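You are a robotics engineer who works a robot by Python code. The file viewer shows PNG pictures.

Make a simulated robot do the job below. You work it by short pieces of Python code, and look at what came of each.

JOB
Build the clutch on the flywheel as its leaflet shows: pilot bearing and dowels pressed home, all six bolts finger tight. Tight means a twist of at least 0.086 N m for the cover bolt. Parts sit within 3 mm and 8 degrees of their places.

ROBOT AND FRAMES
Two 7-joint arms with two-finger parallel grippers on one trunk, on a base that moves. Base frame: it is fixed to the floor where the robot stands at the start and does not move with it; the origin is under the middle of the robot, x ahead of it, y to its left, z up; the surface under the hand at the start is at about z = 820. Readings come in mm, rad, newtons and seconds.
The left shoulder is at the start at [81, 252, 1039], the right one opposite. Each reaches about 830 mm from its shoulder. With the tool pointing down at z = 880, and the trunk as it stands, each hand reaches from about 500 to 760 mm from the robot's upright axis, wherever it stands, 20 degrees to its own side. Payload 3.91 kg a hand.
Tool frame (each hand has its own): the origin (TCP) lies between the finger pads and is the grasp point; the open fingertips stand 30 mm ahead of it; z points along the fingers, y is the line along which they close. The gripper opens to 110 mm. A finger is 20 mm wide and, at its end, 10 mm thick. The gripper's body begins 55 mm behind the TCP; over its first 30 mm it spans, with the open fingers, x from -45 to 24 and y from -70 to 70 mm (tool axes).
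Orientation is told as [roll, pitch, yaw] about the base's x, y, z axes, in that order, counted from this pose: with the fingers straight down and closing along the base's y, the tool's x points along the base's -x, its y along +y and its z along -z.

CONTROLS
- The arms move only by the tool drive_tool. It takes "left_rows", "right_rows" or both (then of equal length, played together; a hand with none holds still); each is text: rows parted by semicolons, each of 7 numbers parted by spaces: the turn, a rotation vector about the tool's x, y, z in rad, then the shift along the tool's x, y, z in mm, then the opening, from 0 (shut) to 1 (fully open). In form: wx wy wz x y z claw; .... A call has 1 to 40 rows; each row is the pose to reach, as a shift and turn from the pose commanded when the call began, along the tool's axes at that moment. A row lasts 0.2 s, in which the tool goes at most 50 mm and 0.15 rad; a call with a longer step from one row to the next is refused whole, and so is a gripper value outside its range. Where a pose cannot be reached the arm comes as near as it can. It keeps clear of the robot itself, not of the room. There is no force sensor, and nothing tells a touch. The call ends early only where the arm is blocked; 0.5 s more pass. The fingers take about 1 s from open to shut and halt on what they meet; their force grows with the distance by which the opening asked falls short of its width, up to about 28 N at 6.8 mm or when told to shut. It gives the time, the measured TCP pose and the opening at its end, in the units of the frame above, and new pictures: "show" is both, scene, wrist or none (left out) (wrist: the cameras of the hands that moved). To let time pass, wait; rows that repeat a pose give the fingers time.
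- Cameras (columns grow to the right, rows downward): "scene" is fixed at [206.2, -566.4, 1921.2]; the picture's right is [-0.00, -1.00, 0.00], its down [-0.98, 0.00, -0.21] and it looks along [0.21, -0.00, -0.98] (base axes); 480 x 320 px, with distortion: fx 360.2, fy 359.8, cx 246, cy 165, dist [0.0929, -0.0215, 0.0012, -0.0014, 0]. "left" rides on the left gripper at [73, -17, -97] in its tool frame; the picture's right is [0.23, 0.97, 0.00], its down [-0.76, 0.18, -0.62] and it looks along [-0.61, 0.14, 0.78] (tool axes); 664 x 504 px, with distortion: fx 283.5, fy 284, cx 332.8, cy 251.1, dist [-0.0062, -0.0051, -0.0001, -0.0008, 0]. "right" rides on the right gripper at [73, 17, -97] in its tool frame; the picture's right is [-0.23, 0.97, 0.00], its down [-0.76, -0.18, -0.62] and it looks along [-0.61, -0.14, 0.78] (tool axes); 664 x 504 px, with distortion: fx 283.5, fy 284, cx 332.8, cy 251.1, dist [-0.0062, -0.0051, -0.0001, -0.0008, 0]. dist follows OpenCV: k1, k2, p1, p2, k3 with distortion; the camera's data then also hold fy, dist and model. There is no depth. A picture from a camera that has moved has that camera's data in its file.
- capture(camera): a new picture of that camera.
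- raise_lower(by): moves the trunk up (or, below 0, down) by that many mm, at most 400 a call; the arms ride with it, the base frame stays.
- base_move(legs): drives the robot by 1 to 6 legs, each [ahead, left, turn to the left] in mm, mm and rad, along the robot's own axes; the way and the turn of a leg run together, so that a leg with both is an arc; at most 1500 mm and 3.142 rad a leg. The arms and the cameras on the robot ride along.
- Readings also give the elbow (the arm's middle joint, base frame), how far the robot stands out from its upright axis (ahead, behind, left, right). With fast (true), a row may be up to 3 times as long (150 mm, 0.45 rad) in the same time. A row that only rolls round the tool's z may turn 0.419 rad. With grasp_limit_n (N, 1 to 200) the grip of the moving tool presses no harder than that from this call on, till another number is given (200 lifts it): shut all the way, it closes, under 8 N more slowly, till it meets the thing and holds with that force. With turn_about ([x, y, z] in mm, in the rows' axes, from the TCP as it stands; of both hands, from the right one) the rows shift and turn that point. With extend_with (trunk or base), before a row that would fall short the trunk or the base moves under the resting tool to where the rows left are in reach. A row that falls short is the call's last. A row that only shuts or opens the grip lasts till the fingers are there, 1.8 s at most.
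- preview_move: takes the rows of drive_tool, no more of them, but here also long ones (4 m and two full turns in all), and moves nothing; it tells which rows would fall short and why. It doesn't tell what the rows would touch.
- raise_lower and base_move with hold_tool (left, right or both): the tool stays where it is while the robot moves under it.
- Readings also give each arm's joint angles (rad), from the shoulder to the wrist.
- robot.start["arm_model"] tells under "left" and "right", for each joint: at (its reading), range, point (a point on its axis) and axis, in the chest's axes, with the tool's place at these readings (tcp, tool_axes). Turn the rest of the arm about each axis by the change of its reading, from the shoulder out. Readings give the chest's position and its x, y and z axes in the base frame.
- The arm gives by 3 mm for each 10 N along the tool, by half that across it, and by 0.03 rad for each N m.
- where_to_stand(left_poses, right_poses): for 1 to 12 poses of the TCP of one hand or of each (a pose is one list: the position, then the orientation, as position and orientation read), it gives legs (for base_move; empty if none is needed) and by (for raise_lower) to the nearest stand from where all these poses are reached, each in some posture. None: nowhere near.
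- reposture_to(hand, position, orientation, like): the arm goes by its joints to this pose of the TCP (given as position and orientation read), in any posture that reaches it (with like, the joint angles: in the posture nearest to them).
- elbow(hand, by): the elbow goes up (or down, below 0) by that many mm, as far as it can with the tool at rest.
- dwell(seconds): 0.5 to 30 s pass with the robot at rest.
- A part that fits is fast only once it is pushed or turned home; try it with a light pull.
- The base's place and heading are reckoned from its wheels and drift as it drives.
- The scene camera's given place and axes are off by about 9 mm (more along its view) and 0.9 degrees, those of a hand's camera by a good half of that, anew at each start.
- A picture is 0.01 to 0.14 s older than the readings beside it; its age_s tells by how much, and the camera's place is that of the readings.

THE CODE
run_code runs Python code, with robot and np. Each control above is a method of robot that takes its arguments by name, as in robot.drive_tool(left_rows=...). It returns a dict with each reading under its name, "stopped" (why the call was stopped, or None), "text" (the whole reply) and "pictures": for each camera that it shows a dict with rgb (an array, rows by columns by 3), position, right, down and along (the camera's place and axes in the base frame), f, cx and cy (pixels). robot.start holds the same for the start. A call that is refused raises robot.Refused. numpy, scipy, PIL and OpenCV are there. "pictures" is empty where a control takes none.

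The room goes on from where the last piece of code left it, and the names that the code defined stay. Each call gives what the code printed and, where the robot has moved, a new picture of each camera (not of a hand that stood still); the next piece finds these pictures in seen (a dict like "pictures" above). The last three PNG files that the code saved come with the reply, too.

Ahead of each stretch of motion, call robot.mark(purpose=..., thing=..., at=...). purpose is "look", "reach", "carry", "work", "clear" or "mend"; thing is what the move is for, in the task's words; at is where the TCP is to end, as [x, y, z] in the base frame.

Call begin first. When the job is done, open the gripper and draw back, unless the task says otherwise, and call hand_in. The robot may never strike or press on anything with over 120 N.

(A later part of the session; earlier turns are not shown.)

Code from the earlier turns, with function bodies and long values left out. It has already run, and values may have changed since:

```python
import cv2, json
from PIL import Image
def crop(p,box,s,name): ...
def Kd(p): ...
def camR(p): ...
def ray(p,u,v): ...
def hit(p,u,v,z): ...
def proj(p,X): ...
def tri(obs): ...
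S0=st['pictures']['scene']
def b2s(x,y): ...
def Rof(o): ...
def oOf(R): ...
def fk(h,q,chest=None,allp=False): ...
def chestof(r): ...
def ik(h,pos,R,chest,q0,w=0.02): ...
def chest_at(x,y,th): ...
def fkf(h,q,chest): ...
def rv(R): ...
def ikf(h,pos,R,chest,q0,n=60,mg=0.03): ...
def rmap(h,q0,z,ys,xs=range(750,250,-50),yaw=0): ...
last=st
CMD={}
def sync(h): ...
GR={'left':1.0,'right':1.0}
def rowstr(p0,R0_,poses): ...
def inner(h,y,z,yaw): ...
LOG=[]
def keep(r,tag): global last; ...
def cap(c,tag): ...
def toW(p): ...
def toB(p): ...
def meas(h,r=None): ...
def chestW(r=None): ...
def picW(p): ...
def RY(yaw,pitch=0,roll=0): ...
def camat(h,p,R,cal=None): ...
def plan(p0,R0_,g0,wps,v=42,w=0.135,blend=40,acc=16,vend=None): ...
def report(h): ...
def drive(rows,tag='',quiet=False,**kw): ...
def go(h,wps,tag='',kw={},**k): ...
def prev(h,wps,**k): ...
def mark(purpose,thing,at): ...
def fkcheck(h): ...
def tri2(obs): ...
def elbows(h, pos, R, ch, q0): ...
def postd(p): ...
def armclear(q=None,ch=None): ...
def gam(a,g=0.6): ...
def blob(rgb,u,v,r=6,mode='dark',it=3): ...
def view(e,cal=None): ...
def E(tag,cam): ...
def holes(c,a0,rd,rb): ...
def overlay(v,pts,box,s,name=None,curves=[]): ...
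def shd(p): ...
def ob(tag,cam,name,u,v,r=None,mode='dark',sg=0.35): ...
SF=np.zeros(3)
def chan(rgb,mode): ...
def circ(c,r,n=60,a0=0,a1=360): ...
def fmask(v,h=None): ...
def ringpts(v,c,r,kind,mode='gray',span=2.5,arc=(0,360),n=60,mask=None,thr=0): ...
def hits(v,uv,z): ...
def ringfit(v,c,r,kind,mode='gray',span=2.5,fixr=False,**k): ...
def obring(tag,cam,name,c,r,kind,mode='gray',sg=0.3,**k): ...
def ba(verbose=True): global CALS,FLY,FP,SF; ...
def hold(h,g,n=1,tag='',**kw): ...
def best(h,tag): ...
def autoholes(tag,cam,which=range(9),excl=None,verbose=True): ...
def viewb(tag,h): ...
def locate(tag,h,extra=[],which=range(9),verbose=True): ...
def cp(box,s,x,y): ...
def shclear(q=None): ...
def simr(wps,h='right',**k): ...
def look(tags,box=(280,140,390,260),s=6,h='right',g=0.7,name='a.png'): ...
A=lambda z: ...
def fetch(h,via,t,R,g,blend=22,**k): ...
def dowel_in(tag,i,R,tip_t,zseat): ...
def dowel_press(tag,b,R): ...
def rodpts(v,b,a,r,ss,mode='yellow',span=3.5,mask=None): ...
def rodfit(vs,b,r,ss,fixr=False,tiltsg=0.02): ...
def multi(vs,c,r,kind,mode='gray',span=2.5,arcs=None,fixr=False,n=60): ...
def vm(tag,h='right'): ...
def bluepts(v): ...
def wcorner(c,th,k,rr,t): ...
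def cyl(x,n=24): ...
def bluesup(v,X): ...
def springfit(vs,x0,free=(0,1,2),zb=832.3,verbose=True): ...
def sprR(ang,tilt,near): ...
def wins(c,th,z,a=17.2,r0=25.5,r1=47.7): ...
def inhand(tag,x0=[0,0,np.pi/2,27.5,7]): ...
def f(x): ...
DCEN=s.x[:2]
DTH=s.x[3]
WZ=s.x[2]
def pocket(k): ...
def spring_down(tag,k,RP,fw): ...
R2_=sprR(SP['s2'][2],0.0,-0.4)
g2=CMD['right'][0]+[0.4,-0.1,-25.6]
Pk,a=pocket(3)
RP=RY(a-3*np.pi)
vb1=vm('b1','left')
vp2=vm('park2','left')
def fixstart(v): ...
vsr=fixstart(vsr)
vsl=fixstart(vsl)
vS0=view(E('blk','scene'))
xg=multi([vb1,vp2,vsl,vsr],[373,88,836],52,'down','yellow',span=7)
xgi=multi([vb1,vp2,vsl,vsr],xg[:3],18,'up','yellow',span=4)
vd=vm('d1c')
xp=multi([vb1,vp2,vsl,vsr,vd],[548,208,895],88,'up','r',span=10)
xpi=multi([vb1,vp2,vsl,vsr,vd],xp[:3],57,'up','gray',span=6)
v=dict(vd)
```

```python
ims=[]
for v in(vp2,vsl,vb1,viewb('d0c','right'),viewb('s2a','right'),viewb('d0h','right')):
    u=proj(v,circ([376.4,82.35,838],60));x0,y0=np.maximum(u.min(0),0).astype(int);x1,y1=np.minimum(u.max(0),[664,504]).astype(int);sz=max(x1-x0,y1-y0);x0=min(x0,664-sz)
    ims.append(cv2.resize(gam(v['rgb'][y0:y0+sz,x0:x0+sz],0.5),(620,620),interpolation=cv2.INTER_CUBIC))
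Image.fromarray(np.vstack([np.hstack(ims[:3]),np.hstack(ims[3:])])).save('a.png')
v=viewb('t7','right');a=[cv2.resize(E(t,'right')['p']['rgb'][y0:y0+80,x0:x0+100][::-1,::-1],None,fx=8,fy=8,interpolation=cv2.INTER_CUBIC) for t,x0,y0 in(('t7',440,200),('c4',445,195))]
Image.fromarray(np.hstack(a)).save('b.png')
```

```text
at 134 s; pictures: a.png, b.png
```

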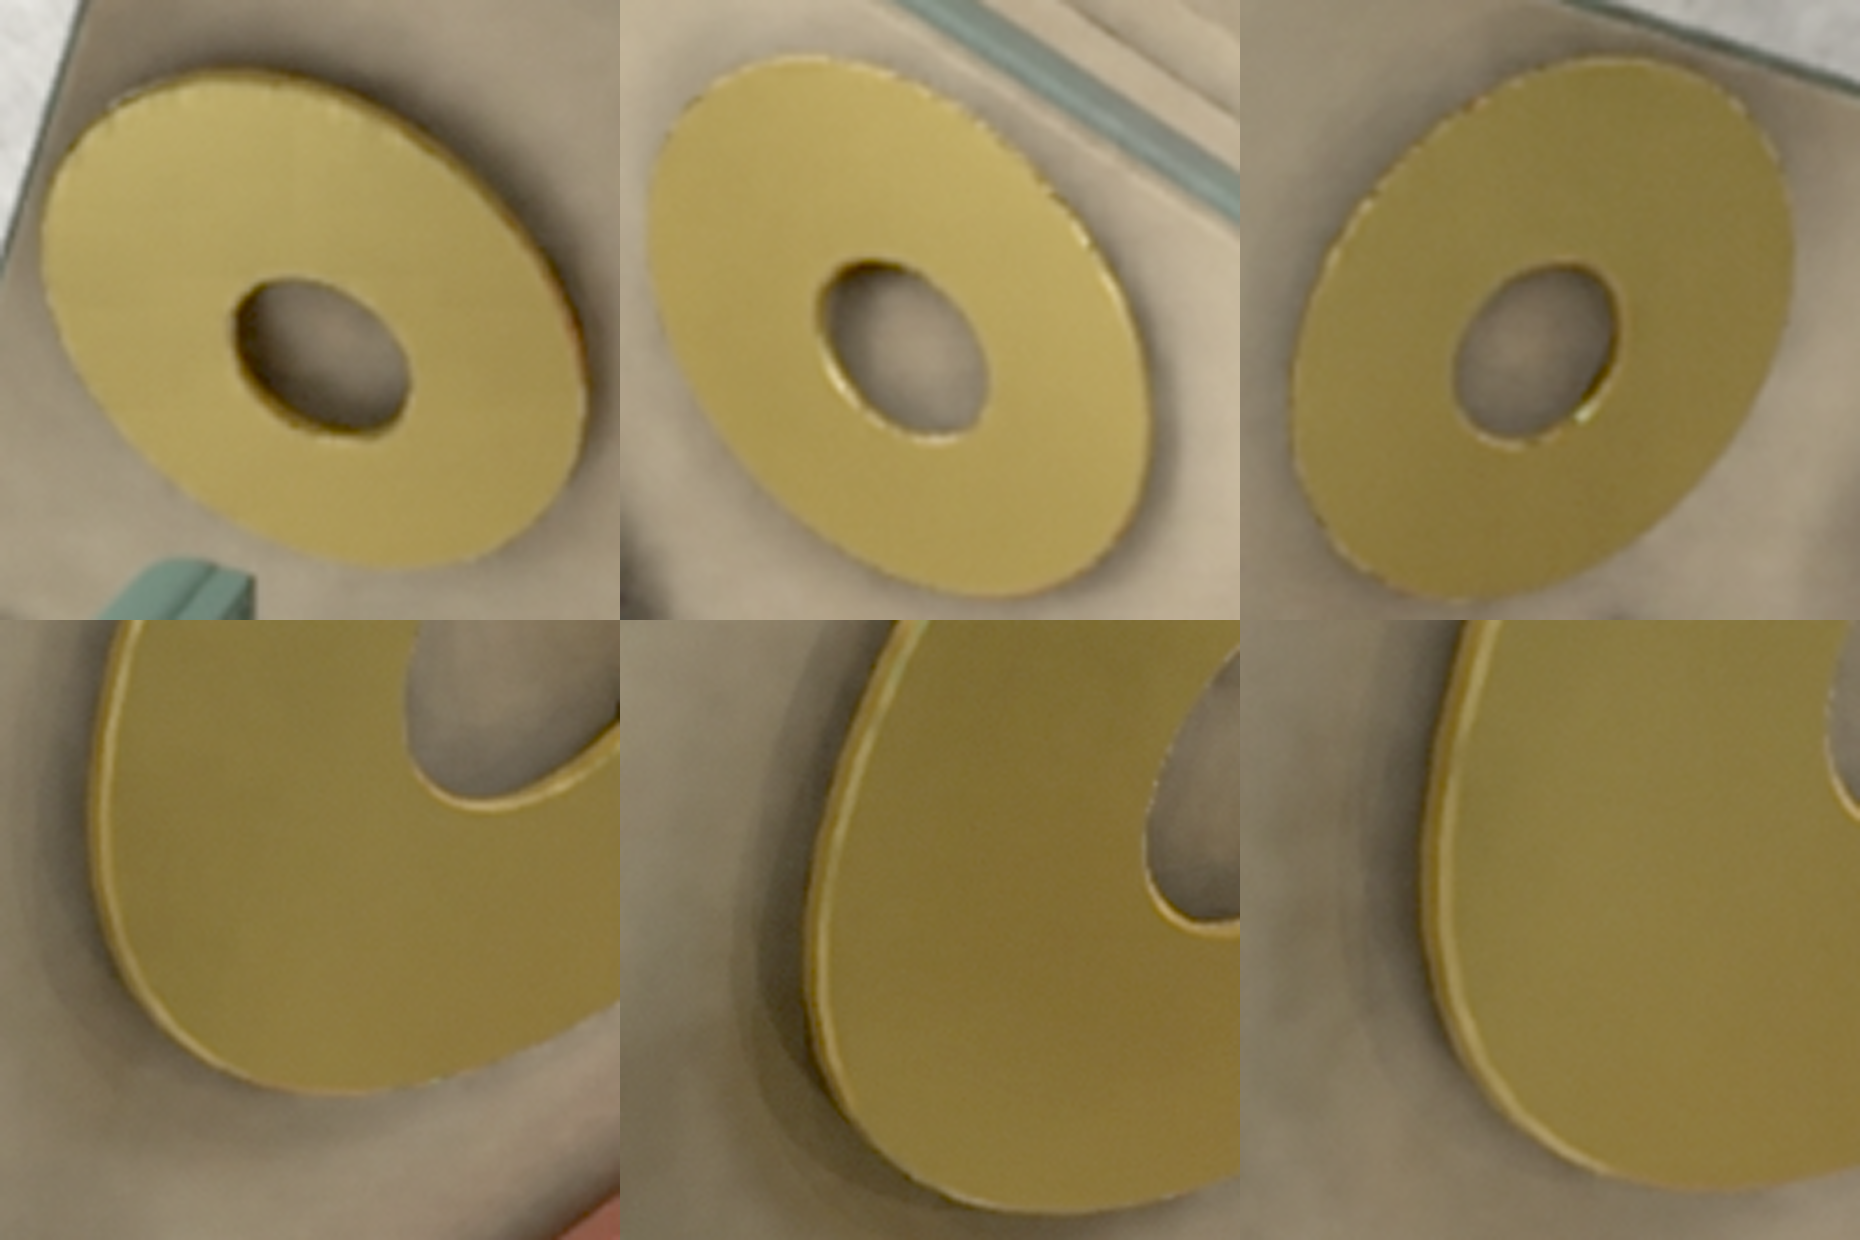

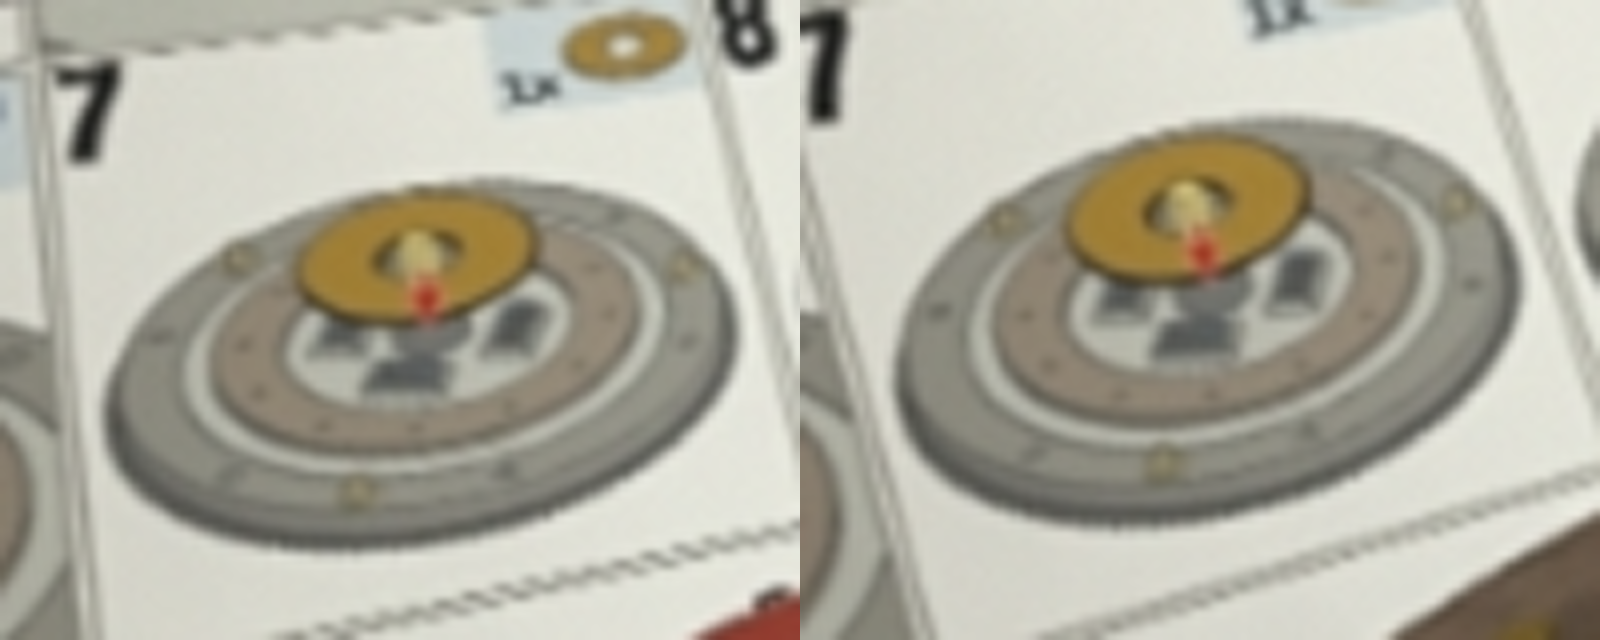

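```python
ch=chestW();q0=np.array(last['right_joint angles'])
def tryq(nm,pt,R,zt=29.5):
    q,e=ikf('right',np.array(pt,float)-R@[0,0,zt],R,ch,[2.4,0.1,-1.6,1.4,-1.4,1.6,-2.0],200);P=fkf('right',q,ch)[2];print(nm,q,'err %.1f'%e,'elbow',P[3],'wrist',P[5])
tryq('retainer',[376,82,837],RY(0));tryq('retainer up',[400,50,950],RY(0))
for tl in(0,0.15,0.25,0.35,0.45):
    for z in(868,950): tryq('cover tilt %.2f z %d'%(tl,z),[548,204,z],RY(0.72,-tl))
for tl in(0.2,0.4,0.55): tryq('release %.2f'%tl,[372,213,840],RY(0.9,-tl))
tryq('fly',[536,-81,890],RY(0.72,-0.3))
print('centre hole');xc=multi([vb1,vp2,vsr,vS0],[548,204,878],23,'down','r',span=5)
def coverholes(c,a0,r=116.05): return [np.array(c)+r*np.array([np.cos(a0+np.radians(a)),np.sin(a0+np.radians(a)),0]) for a in(0,120,240,30,90,150,210,270,330)]
ob_=[(vp2,374.4,62.2),(vp2,339.2,128.2),(vp2,623,46.6),(vd,446.3,53),(vd,471.5,159.2),(vd,532.5,205),(vb1,494.5,168),(vb1,539.5,166.5),(vb1,567.5,186)]
for v,u,w in ob_:
    X=hit(v,u,w,848);d=X[:2]-[548,204];print(X,np.hypot(*d).round(1),np.degrees(np.arctan2(d[1],d[0])).round(1))
```

```text
retainer [ 2.32 -0.01 -1.65  1.78 -1.43  1.45 -1.36] err 0.0 elbow [ 409.7  -223.17 1087.96] wrist [ 375.92   81.99 1056.48]
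retainer up [ 2.48  0.09 -1.5   1.73 -1.23  1.62 -1.49] err 0.1 elbow [ 397.09 -257.7  1145.42] wrist [ 399.9    49.97 1169.5 ]
cover tilt 0.00 z 868 [ 2.2  -0.37 -1.43  0.76 -1.65  1.57 -2.67] err 40.7 elbow [ 380.21 -107.97 1054.18] wrist [ 537.31  155.47 1088.45]
cover tilt 0.00 z 950 [ 2.48 -0.37 -1.67  0.71 -1.22  1.52 -2.71] err 45.8 elbow [ 365.84 -107.79 1129.59] wrist [ 534.79  147.59 1168.12]
cover tilt 0.15 z 868 [ 2.21 -0.37 -1.46  0.81 -1.67  1.5  -2.65] err 15.8 elbow [ 380.07 -107.83 1055.48] wrist [ 522.79  164.26 1084.59]
cover tilt 0.15 z 950 [ 2.48 -0.37 -1.64  0.76 -1.3   1.46 -2.69] err 19.5 elbow [ 365.95 -107.71 1129.12] wrist [ 519.61  157.23 1167.11]
cover tilt 0.25 z 868 [ 2.28 -0.35 -1.6   0.9  -1.56  1.37 -2.6 ] err 0.0 elbow [ 381.32 -113.59 1072.39] wrist [ 507.12  168.11 1080.64]
cover tilt 0.25 z 950 [ 2.45 -0.37 -1.57  0.81 -1.42  1.45 -2.66] err 2.1 elbow [ 368.27 -107.66 1121.54] wrist [ 505.89  165.59 1162.13]
cover tilt 0.35 z 868 [ 2.28 -0.27 -1.61  1.07 -1.64  1.28 -2.49] err 0.1 elbow [ 391.6  -137.9  1073.12] wrist [ 491.31  154.18 1074.08]
cover tilt 0.35 z 950 [ 2.41 -0.3  -1.52  0.99 -1.55  1.39 -2.56] err 0.0 elbow [ 380.94 -130.92 1114.97] wrist [ 491.39  154.31 1156.15]
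cover tilt 0.45 z 868 [ 2.28 -0.21 -1.64  1.21 -1.73  1.19 -2.38] err 0.1 elbow [ 398.31 -157.61 1073.89] wrist [ 476.15  140.93 1065.56]
cover tilt 0.45 z 950 [ 2.4  -0.22 -1.53  1.14 -1.63  1.3  -2.46] err 0.1 elbow [ 389.39 -153.43 1114.87] wrist [ 476.17  140.94 1147.57]
release 0.20 [ 2.3  -0.31 -1.63  1.5  -1.59  1.36 -2.22] err 0.0 elbow [ 386.24 -126.19 1078.2 ] wrist [ 344.87  178.78 1055.1 ]
release 0.40 [ 2.32 -0.23 -1.67  1.7  -1.79  1.22 -2.03] err 0.0 elbow [ 394.32 -150.13 1085.35] wrist [ 318.84  145.99 1042.13]
release 0.55 [ 2.33 -0.19 -1.71  1.83 -1.99  1.15 -1.87] err 0.1 elbow [ 398.22 -163.54 1087.38] wrist [ 300.65  123.   1027.1 ]
fly [ 2.32  0.57 -1.58  1.86 -1.58  1.35 -2.56] err 0.0 elbow [ 373.65 -410.39 1084.22] wrist [ 487.2  -123.83 1099.66]
centre hole
multi [548.97 204.21 876.39  20.9 ] [43, 60, 26, 60] res 0.33
[433.51 202.58 848.  ] 114.5 -179.3
[449.37 144.1  848.  ] 115.4 -148.7
[550.01 321.11 848.  ] 117.1 89.0
[549.54  88.9  848.  ] 115.1 -89.2
[607.83 105.04 848.  ] 115.6 -58.8
[650.11 148.46 848.  ] 116.2 -28.5
[448.12 146.87 848.  ] 115.1 -150.2
[432.01 204.9  848.  ] 116.0 179.6
[447.17 262.7  848.  ] 116.7 149.8
at 134 s; pictures: none, as the robot has not moved
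```

```python
GC=np.array([376.4,82.35,843.7]);pre=GC+[0,0,29.5+22]
c0=CMD['right'][0]
wr=[(c0+[0,3,26],RP,36/110,16),([505,-8,938],RY(-1.35),0.5),([425,45,925],RY(-0.5),1.0,30),(pre,RY(-0.35),1.0,16)]
wl=[([345,265,1005],RY(-0.95,-0.42),1.0),([285,400,990],RY(-0.8,-0.5),1.0)]
print(simr(wl,h='left',blend=30));print(simr(wr,blend=14,v=34))
rl=plan(*CMD['left'],1.0,wl,blend=30);rr_=plan(*CMD['right'],GR['right'],wr,blend=14,v=34)
n=max(len(rl),len(rr_));rl+= [rl[-1]]*(n-len(rl));rr_+=[rr_[-1]]*(n-len(rr_))
def body(p,R,h):
    s_=1 if h=='left' else -1
    return np.array([p+R@a for a in([0,70,30],[0,-70,30],[24,75,-55],[24,-75,-55],[-45,75,-55],[-45,-75,-55],[95,-17*s_,-97],[0,0,-120],[0,0,-190])])
print([int(np.linalg.norm(body(a[0],a[1],'left')[:,None]-body(b_[0],b_[1],'right')[None],axis=2).min()) for a,b_ in zip(rl,rr_)])
print([int(min(postd(x) for x in body(a[0],a[1],'left'))) for a in rl])
print(robot.preview_move(left_rows=rowstr(*CMD['left'],rl),right_rows=rowstr(*CMD['right'],rr_))['text'])
```

```text
rows 9 clear 122 ikerr 0.0 q [ 2.77  1.99 -1.5   2.41  2.05 -1.68 -0.23] q7 -0.23..0.15 every row is in reach
122.20780465234206
rows 16 clear 142 ikerr 0.2 q [ 2.46 -0.01 -1.69  1.77 -1.3   1.4  -1.05] q7 -1.06..-0.42 every row is in reach
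142.41397299252048
[181, 195, 206, 223, 243, 257, 272, 279, 277, 268, 260, 252, 243, 233, 223, 217]
[147, 127, 103, 88, 84, 71, 73, 84, 89, 89, 89, 89, 89, 89, 89, 89]
every row is in reach
at 134 s; pictures: scene
```

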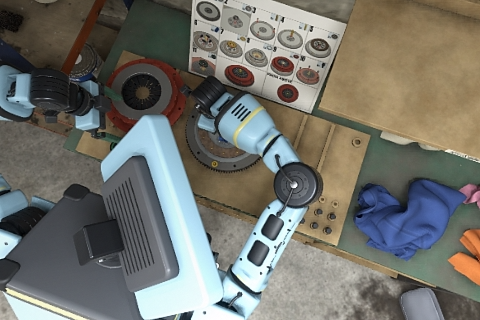

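```python
mark('reach','retainer plate',pre)
drive({'left':rl,'right':rr_});print(armclear())
cap('right','g1');cap('left','g1');cap('scene','g1')
v=vm('g1');c,r_,n,res=ringfit(v,GC,17.2,'up','yellow',span=4);print(c,r_,n,res);c2,r2,n,res=ringfit(v,GC,52,'down','yellow',span=4,mask=v['mask']);print(c2,r2,n,res)
print(best('right','g1')[0]-CMD['right'][0])
v['rgb']=gam(v['rgb']);overlay(v,[],(160,50,520,290),4,'a.png',[circ(c,r_,24),circ(c2,r2)]);
```

```text
left t 137.6 pos [283.57 400.34 991.  ] rpy [-0.002, -0.5, -0.803] gap 110.1 dev [-1.43  0.34  1.  ] [-0.001, 0.001, -0.004] q [2.604, 2.004, -1.379, 2.412, 2.072, -1.623, -0.272]
right t 137.6 pos [376.02  84.11 895.  ] rpy [-0.003, -0.004, -0.352] gap 108.2 dev [-0.38  1.76 -0.2 ] [-0.004, -0.003, -0.002] q [2.464, -0.019, -1.693, 1.773, -1.297, 1.395, -1.042]
elbow [-21.73 562.3  992.78] clear 469 forearm 215
[377.04  82.51 843.7 ] 17.034831082143604 60 0.13416630446022104
[377.29  82.38 843.7 ] 51.83070707142676 60 0.06737080930988171
[-0.15  0.61 -0.34]
at 138 s; pictures: scene, right, left, a.png
```

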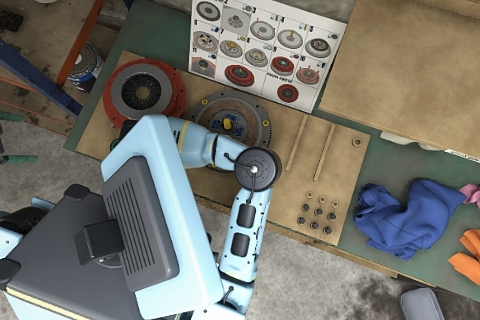

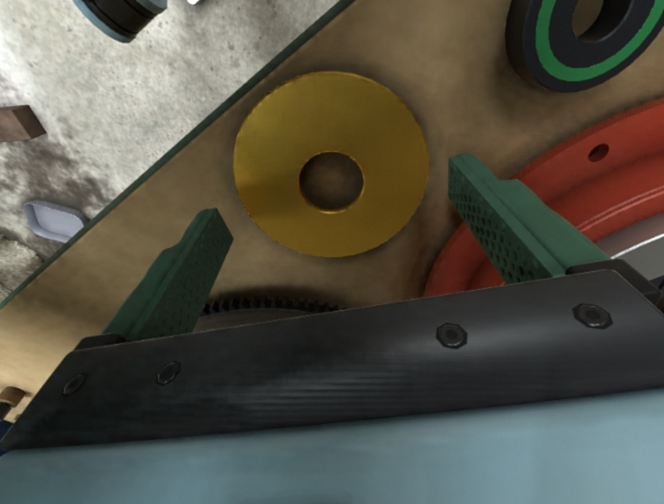

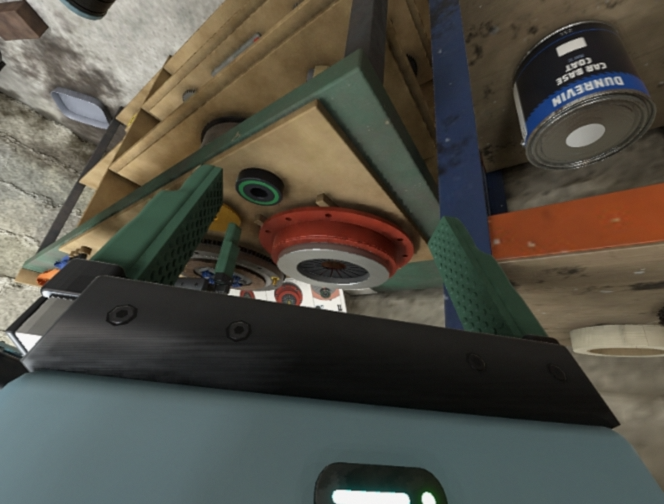

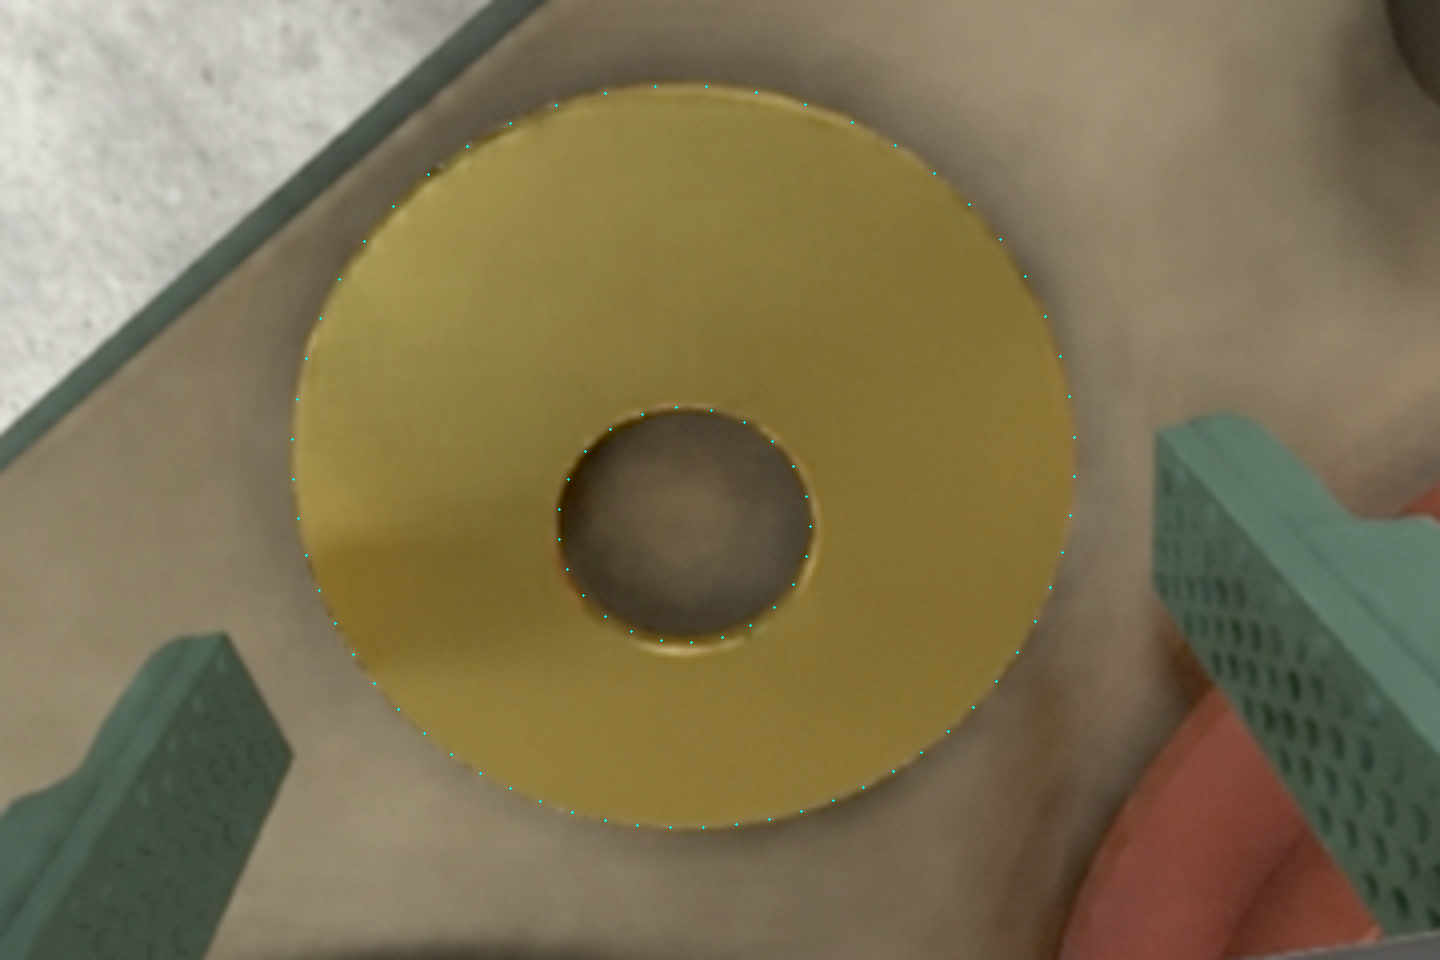

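```python
RG=RY(-0.35);g=np.array([377.3,81.9,867.3]);mark('reach','retainer plate',g)
rows=plan(*CMD['right'],1.0,[(g+[0,0,14],RG,1.0,8),(g,RG,1.0,8)],blend=3,acc=6)+[(g,RG,0.0)]
drive({'right':rows});cap('right','g2')
v=vm('g2');p,R=best('right','g2');c2,r2,n,res=ringfit(v,[377.2,82.4,843.7],52,'down','yellow',span=4,mask=v['mask']);print(c2,r2,n,res);GT=R.T@(c2-p);print(GT)
```

```text
right t 140.0 pos [377.52  83.5  865.8 ] rpy [-0.001, -0.007, -0.349] gap 96.1 dev [ 0.22  1.6  -1.5 ] [-0.003, -0.006, 0.001] q [2.417, -0.024, -1.737, 1.782, -1.354, 1.356, -1.031]
[377.76  82.13 843.7 ] 52.35537324821845 49 0.07782293309728061
[-0.46 -0.14 22.83]
at 140 s; pictures: scene, right
```

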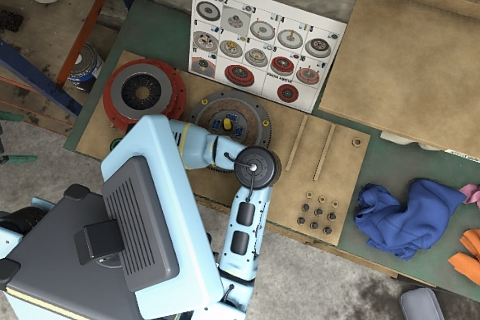

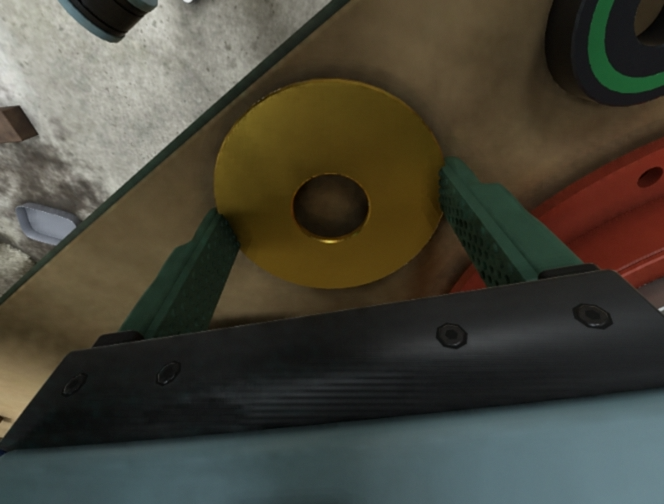

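```python
rgb=E('g2','right')['p']['rgb'];a=np.hstack([rgb[170:280,180:290],rgb[130:240,390:500]]);crop(gam(a,.55),(0,0,220,110),8,'a.png')
print(multi([vm('g1'),vm('g2'),vb1,vp2,vsl,vsr],[377,82.4,843.7],52,'down','yellow',span=3))
vt=camat('right',np.zeros(3),np.eye(3))
for gp in(96.1,103): print(gp,proj(vt,[[9.7,gp/2+.73,29.4],[-9.7,gp/2+.73,29.4],[9.7,-gp/2-.73,29.4],[-9.7,-gp/2-.73,29.4]]).round(1).tolist())
cap('left','g2');look(['g1','g2'],(190,180,290,270),8,h='left',name='b.png')
```

```text
multi [376.58  82.31 843.92  51.9 ] [60, 50, 60, 60, 60, 60] res 0.26
[376.58  82.31 843.92  51.9 ]
96.1 [[434.2, 159.8], [434.5, 198.7], [227.4, 204.5], [244.1, 236.4]]
103 [[442.3, 158.1], [441.9, 197.2], [220.9, 206.0], [238.0, 237.6]]
at 140 s; pictures: a.png, b.png
```

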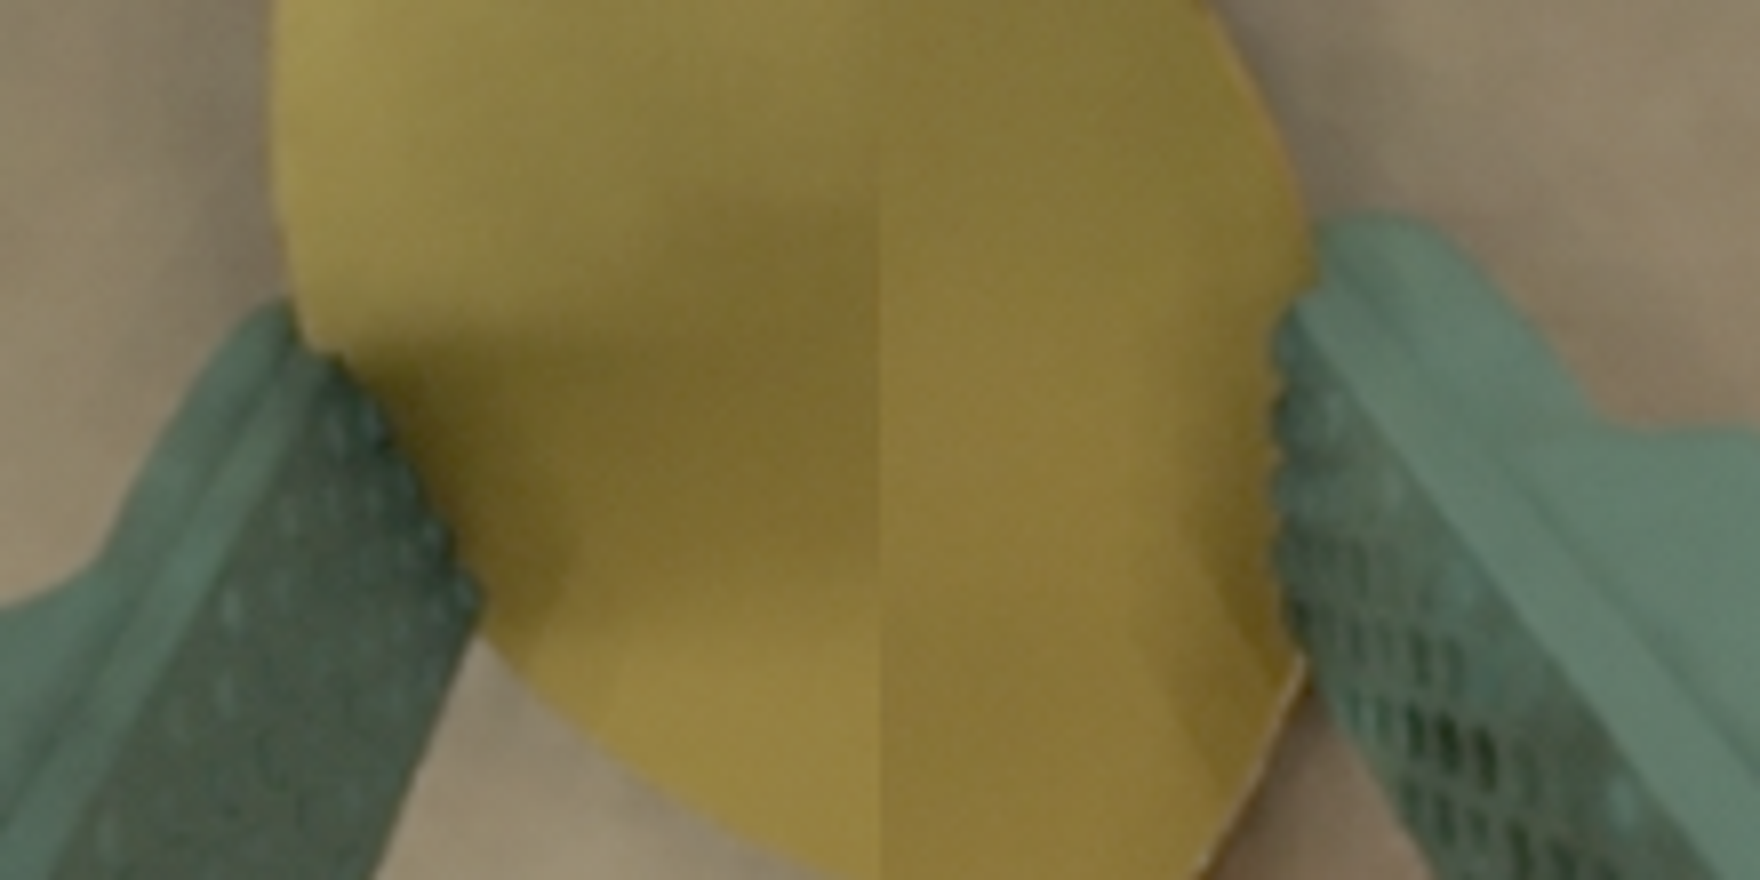

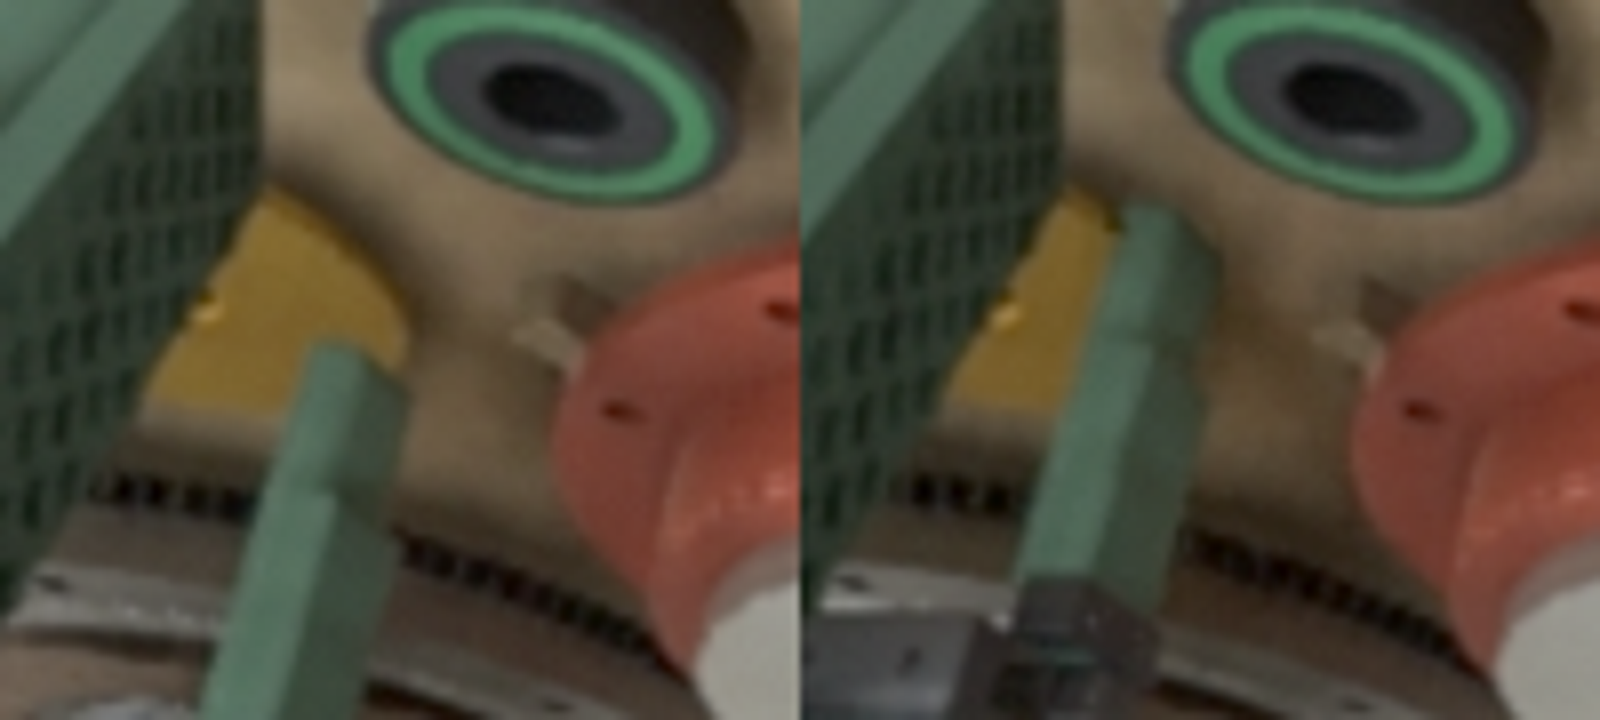

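```python
import inspect
p=cap('right','r0');Image.fromarray(gam(p['rgb'],0.7)).resize((1328,1008),Image.BICUBIC).save('a.png')
p=cap('scene','r0');Image.fromarray(gam(p['rgb'],0.7)).resize((1440,960),Image.BICUBIC).save('b.png')
p=cap('left','r0');Image.fromarray(gam(p['rgb'],0.7)).resize((1328,1008),Image.BICUBIC).save('c.png')
print([ (e['tag'],e['cam']) for e in LOG][-40:])
```

```text
[('c2', 'right'), ('c2', 'scene'), ('c3', 'right'), ('c3', 'left'), ('c3', 'scene'), ('c4', 'right'), ('c4', 'left'), ('c5', 'right'), ('c5', 'left'), ('s4a', 'right'), ('s4a', 'scene'), ('s4a', 'left'), ('s4b', 'right'), ('s4c', 'right'), ('s4c1', 'right'), ('s4d', 'right'), ('s3a', 'right'), ('s3b', 'right'), ('s3c', 'right'), ('s3c1', 'right'), ('s3e', 'right'), ('s3d', 'right'), ('s1a', 'right'), ('s1b', 'right'), ('s1c', 'right'), ('s1c1', 'right'), ('s1c2', 'right'), ('s2a', 'right'), ('s2b', 'right'), ('s2c', 'right'), ('s2c1', 'right'), ('s2c2', 'right'), ('g1', 'right'), ('g1', 'left'), ('g1', 'scene'), ('g2', 'right'), ('g2', 'left'), ('r0', 'right'), ('r0', 'scene'), ('r0', 'left')]
at 140 s; pictures: a.png, b.png, c.png
```

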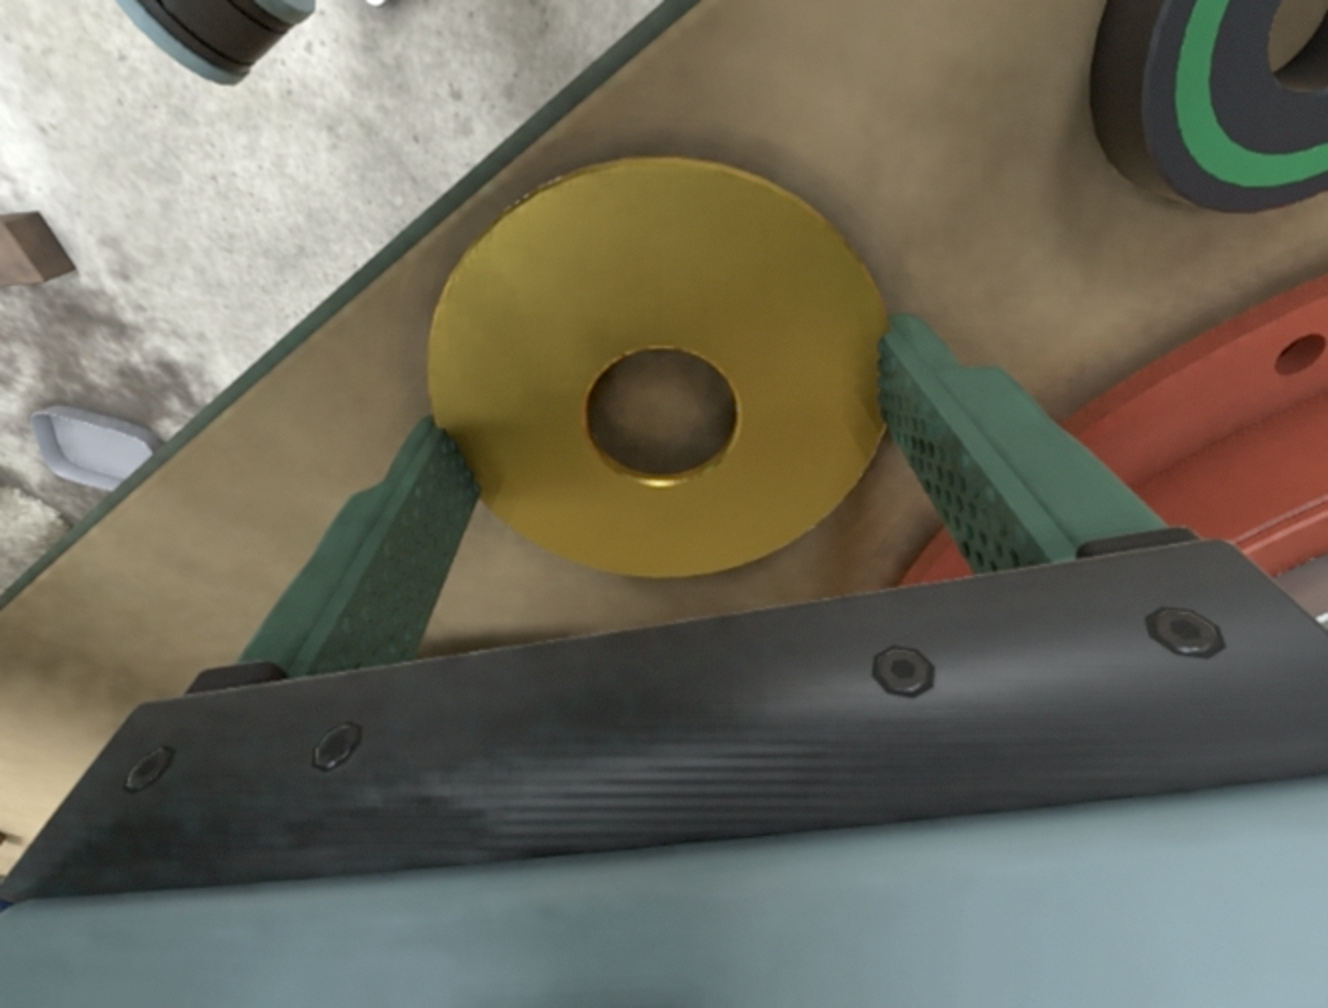

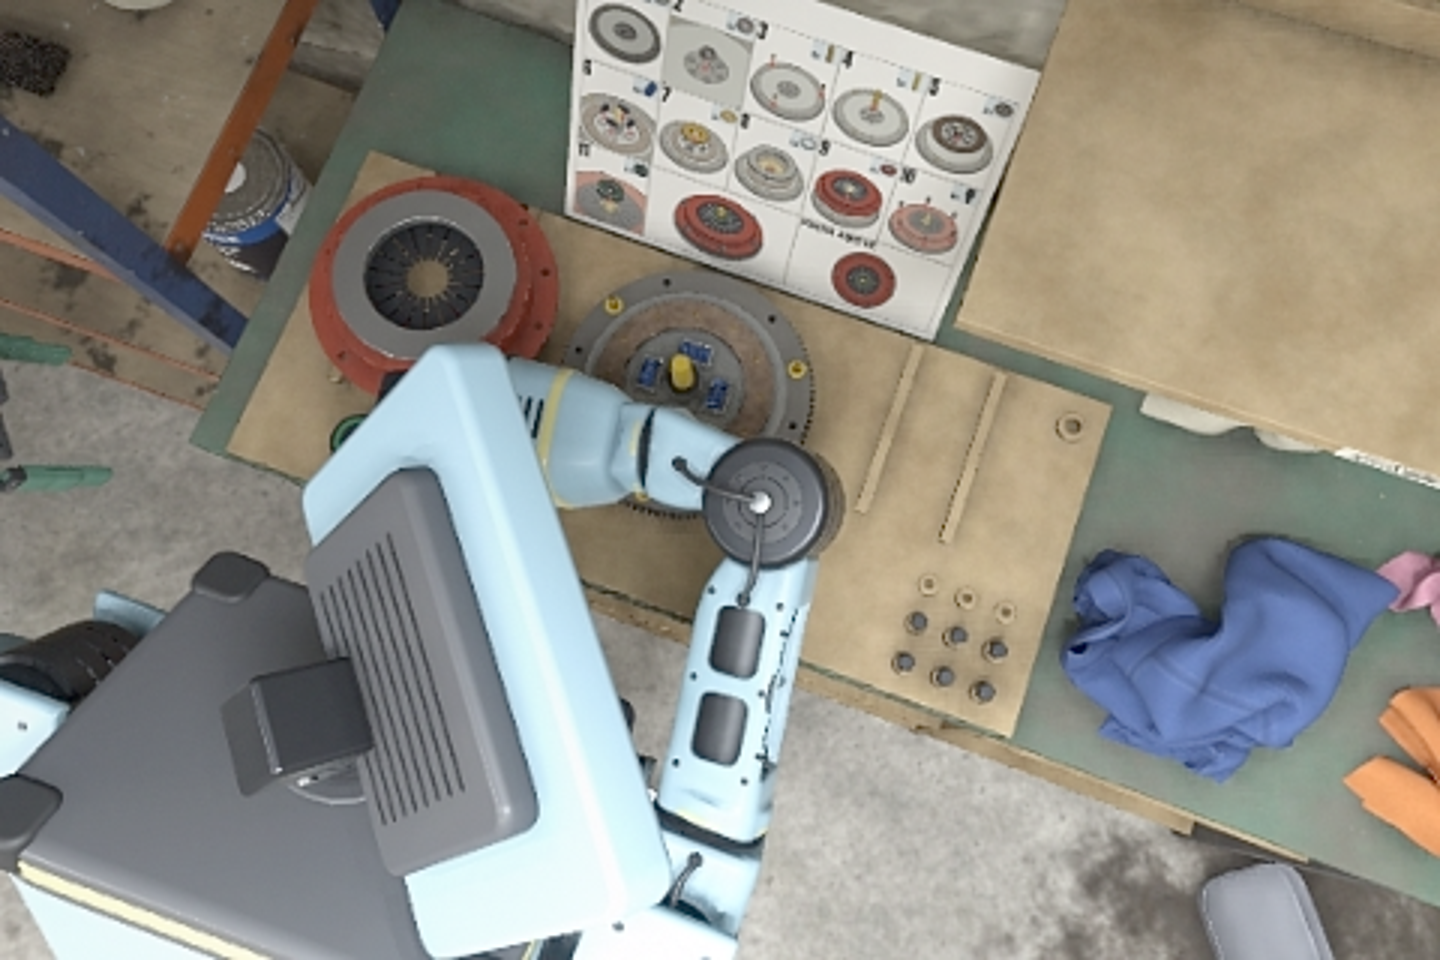

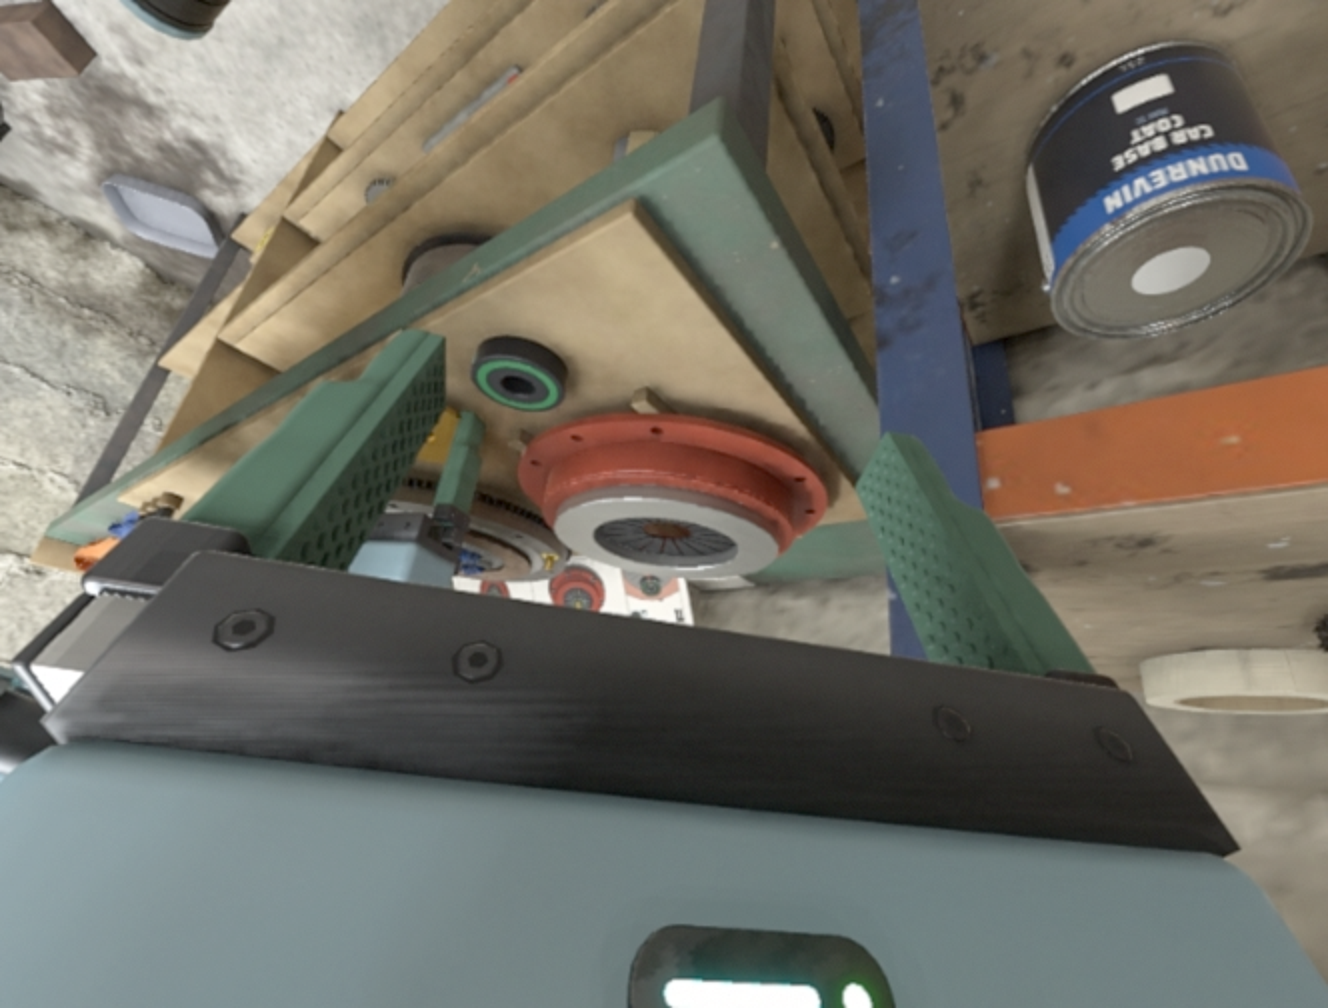

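```python
tg=np.array([536.2,-80.5,0])-RG@GT;tg[2]=982
wps=[((377.3,81.9,935),RG,0,26),((430,28,990),RG,0),(tg+[0,0,8],RG,0),(tg,RG,0,14)]
m=simr(wps,blend=25)
rows=plan(*CMD['right'],GR['right'],wps,blend=25)
for p,R,g in rows: print(p.round(0),'dist rod %.0f'%np.hypot(p[0]-536,p[1]+81),'under z %.0f'%(p[2]-23.5-11.5))
```

```text
rows 11 clear 130 ikerr 0.1 q [ 2.5   0.37 -1.64  1.52 -1.26  1.64 -1.64] q7 -1.64..-1.04 every row is in reach
[377.  82. 879.] dist rod 227 under z 844
[377.  82. 902.] dist rod 227 under z 867
[379.  80. 926.] dist rod 225 under z 891
[390.  68. 949.] dist rod 209 under z 914
[412.  46. 971.] dist rod 178 under z 936
[436.  21. 988.] dist rod 143 under z 953
[464.  -6. 990.] dist rod 104 under z 955
[491. -34. 990.] dist rod 65 under z 955
[516. -60. 990.] dist rod 29 under z 955
[532. -76. 989.] dist rod 6 under z 954
[536. -80. 982.] dist rod 1 under z 947
at 140 s; pictures: scene
```

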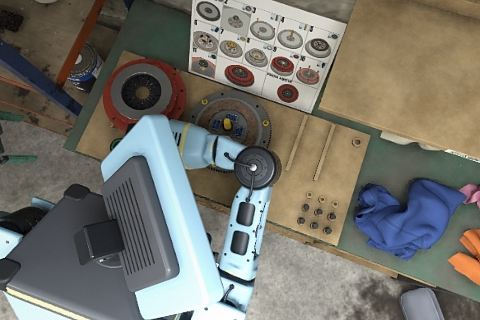

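```python
mark('carry','retainer plate',(536.2,-80.5,908))
r=go('right',wps,blend=25)
p=cap('right','r1');Image.fromarray(gam(p['rgb'],0.7)).resize((1328,1008),Image.BICUBIC).save('a.png')
p=cap('scene','r1');Image.fromarray(gam(p['rgb'],0.7)).resize((1440,960),Image.BICUBIC).save('b.png')
p=cap('left','r1');crop(gam(p['rgb'],0.7),(150,130,430,330),4,'c.png')
```

```text
right t 142.6 pos [536.18 -79.75 980.5 ] rpy [0.002, -0.001, -0.347] gap 96.1 dev [ 0.36  0.46 -1.5 ] [0.002, -0.002, 0.003] q [2.496, 0.368, -1.644, 1.525, -1.26, 1.634, -1.641]
at 143 s; pictures: scene, right, a.png, b.png, c.png
```

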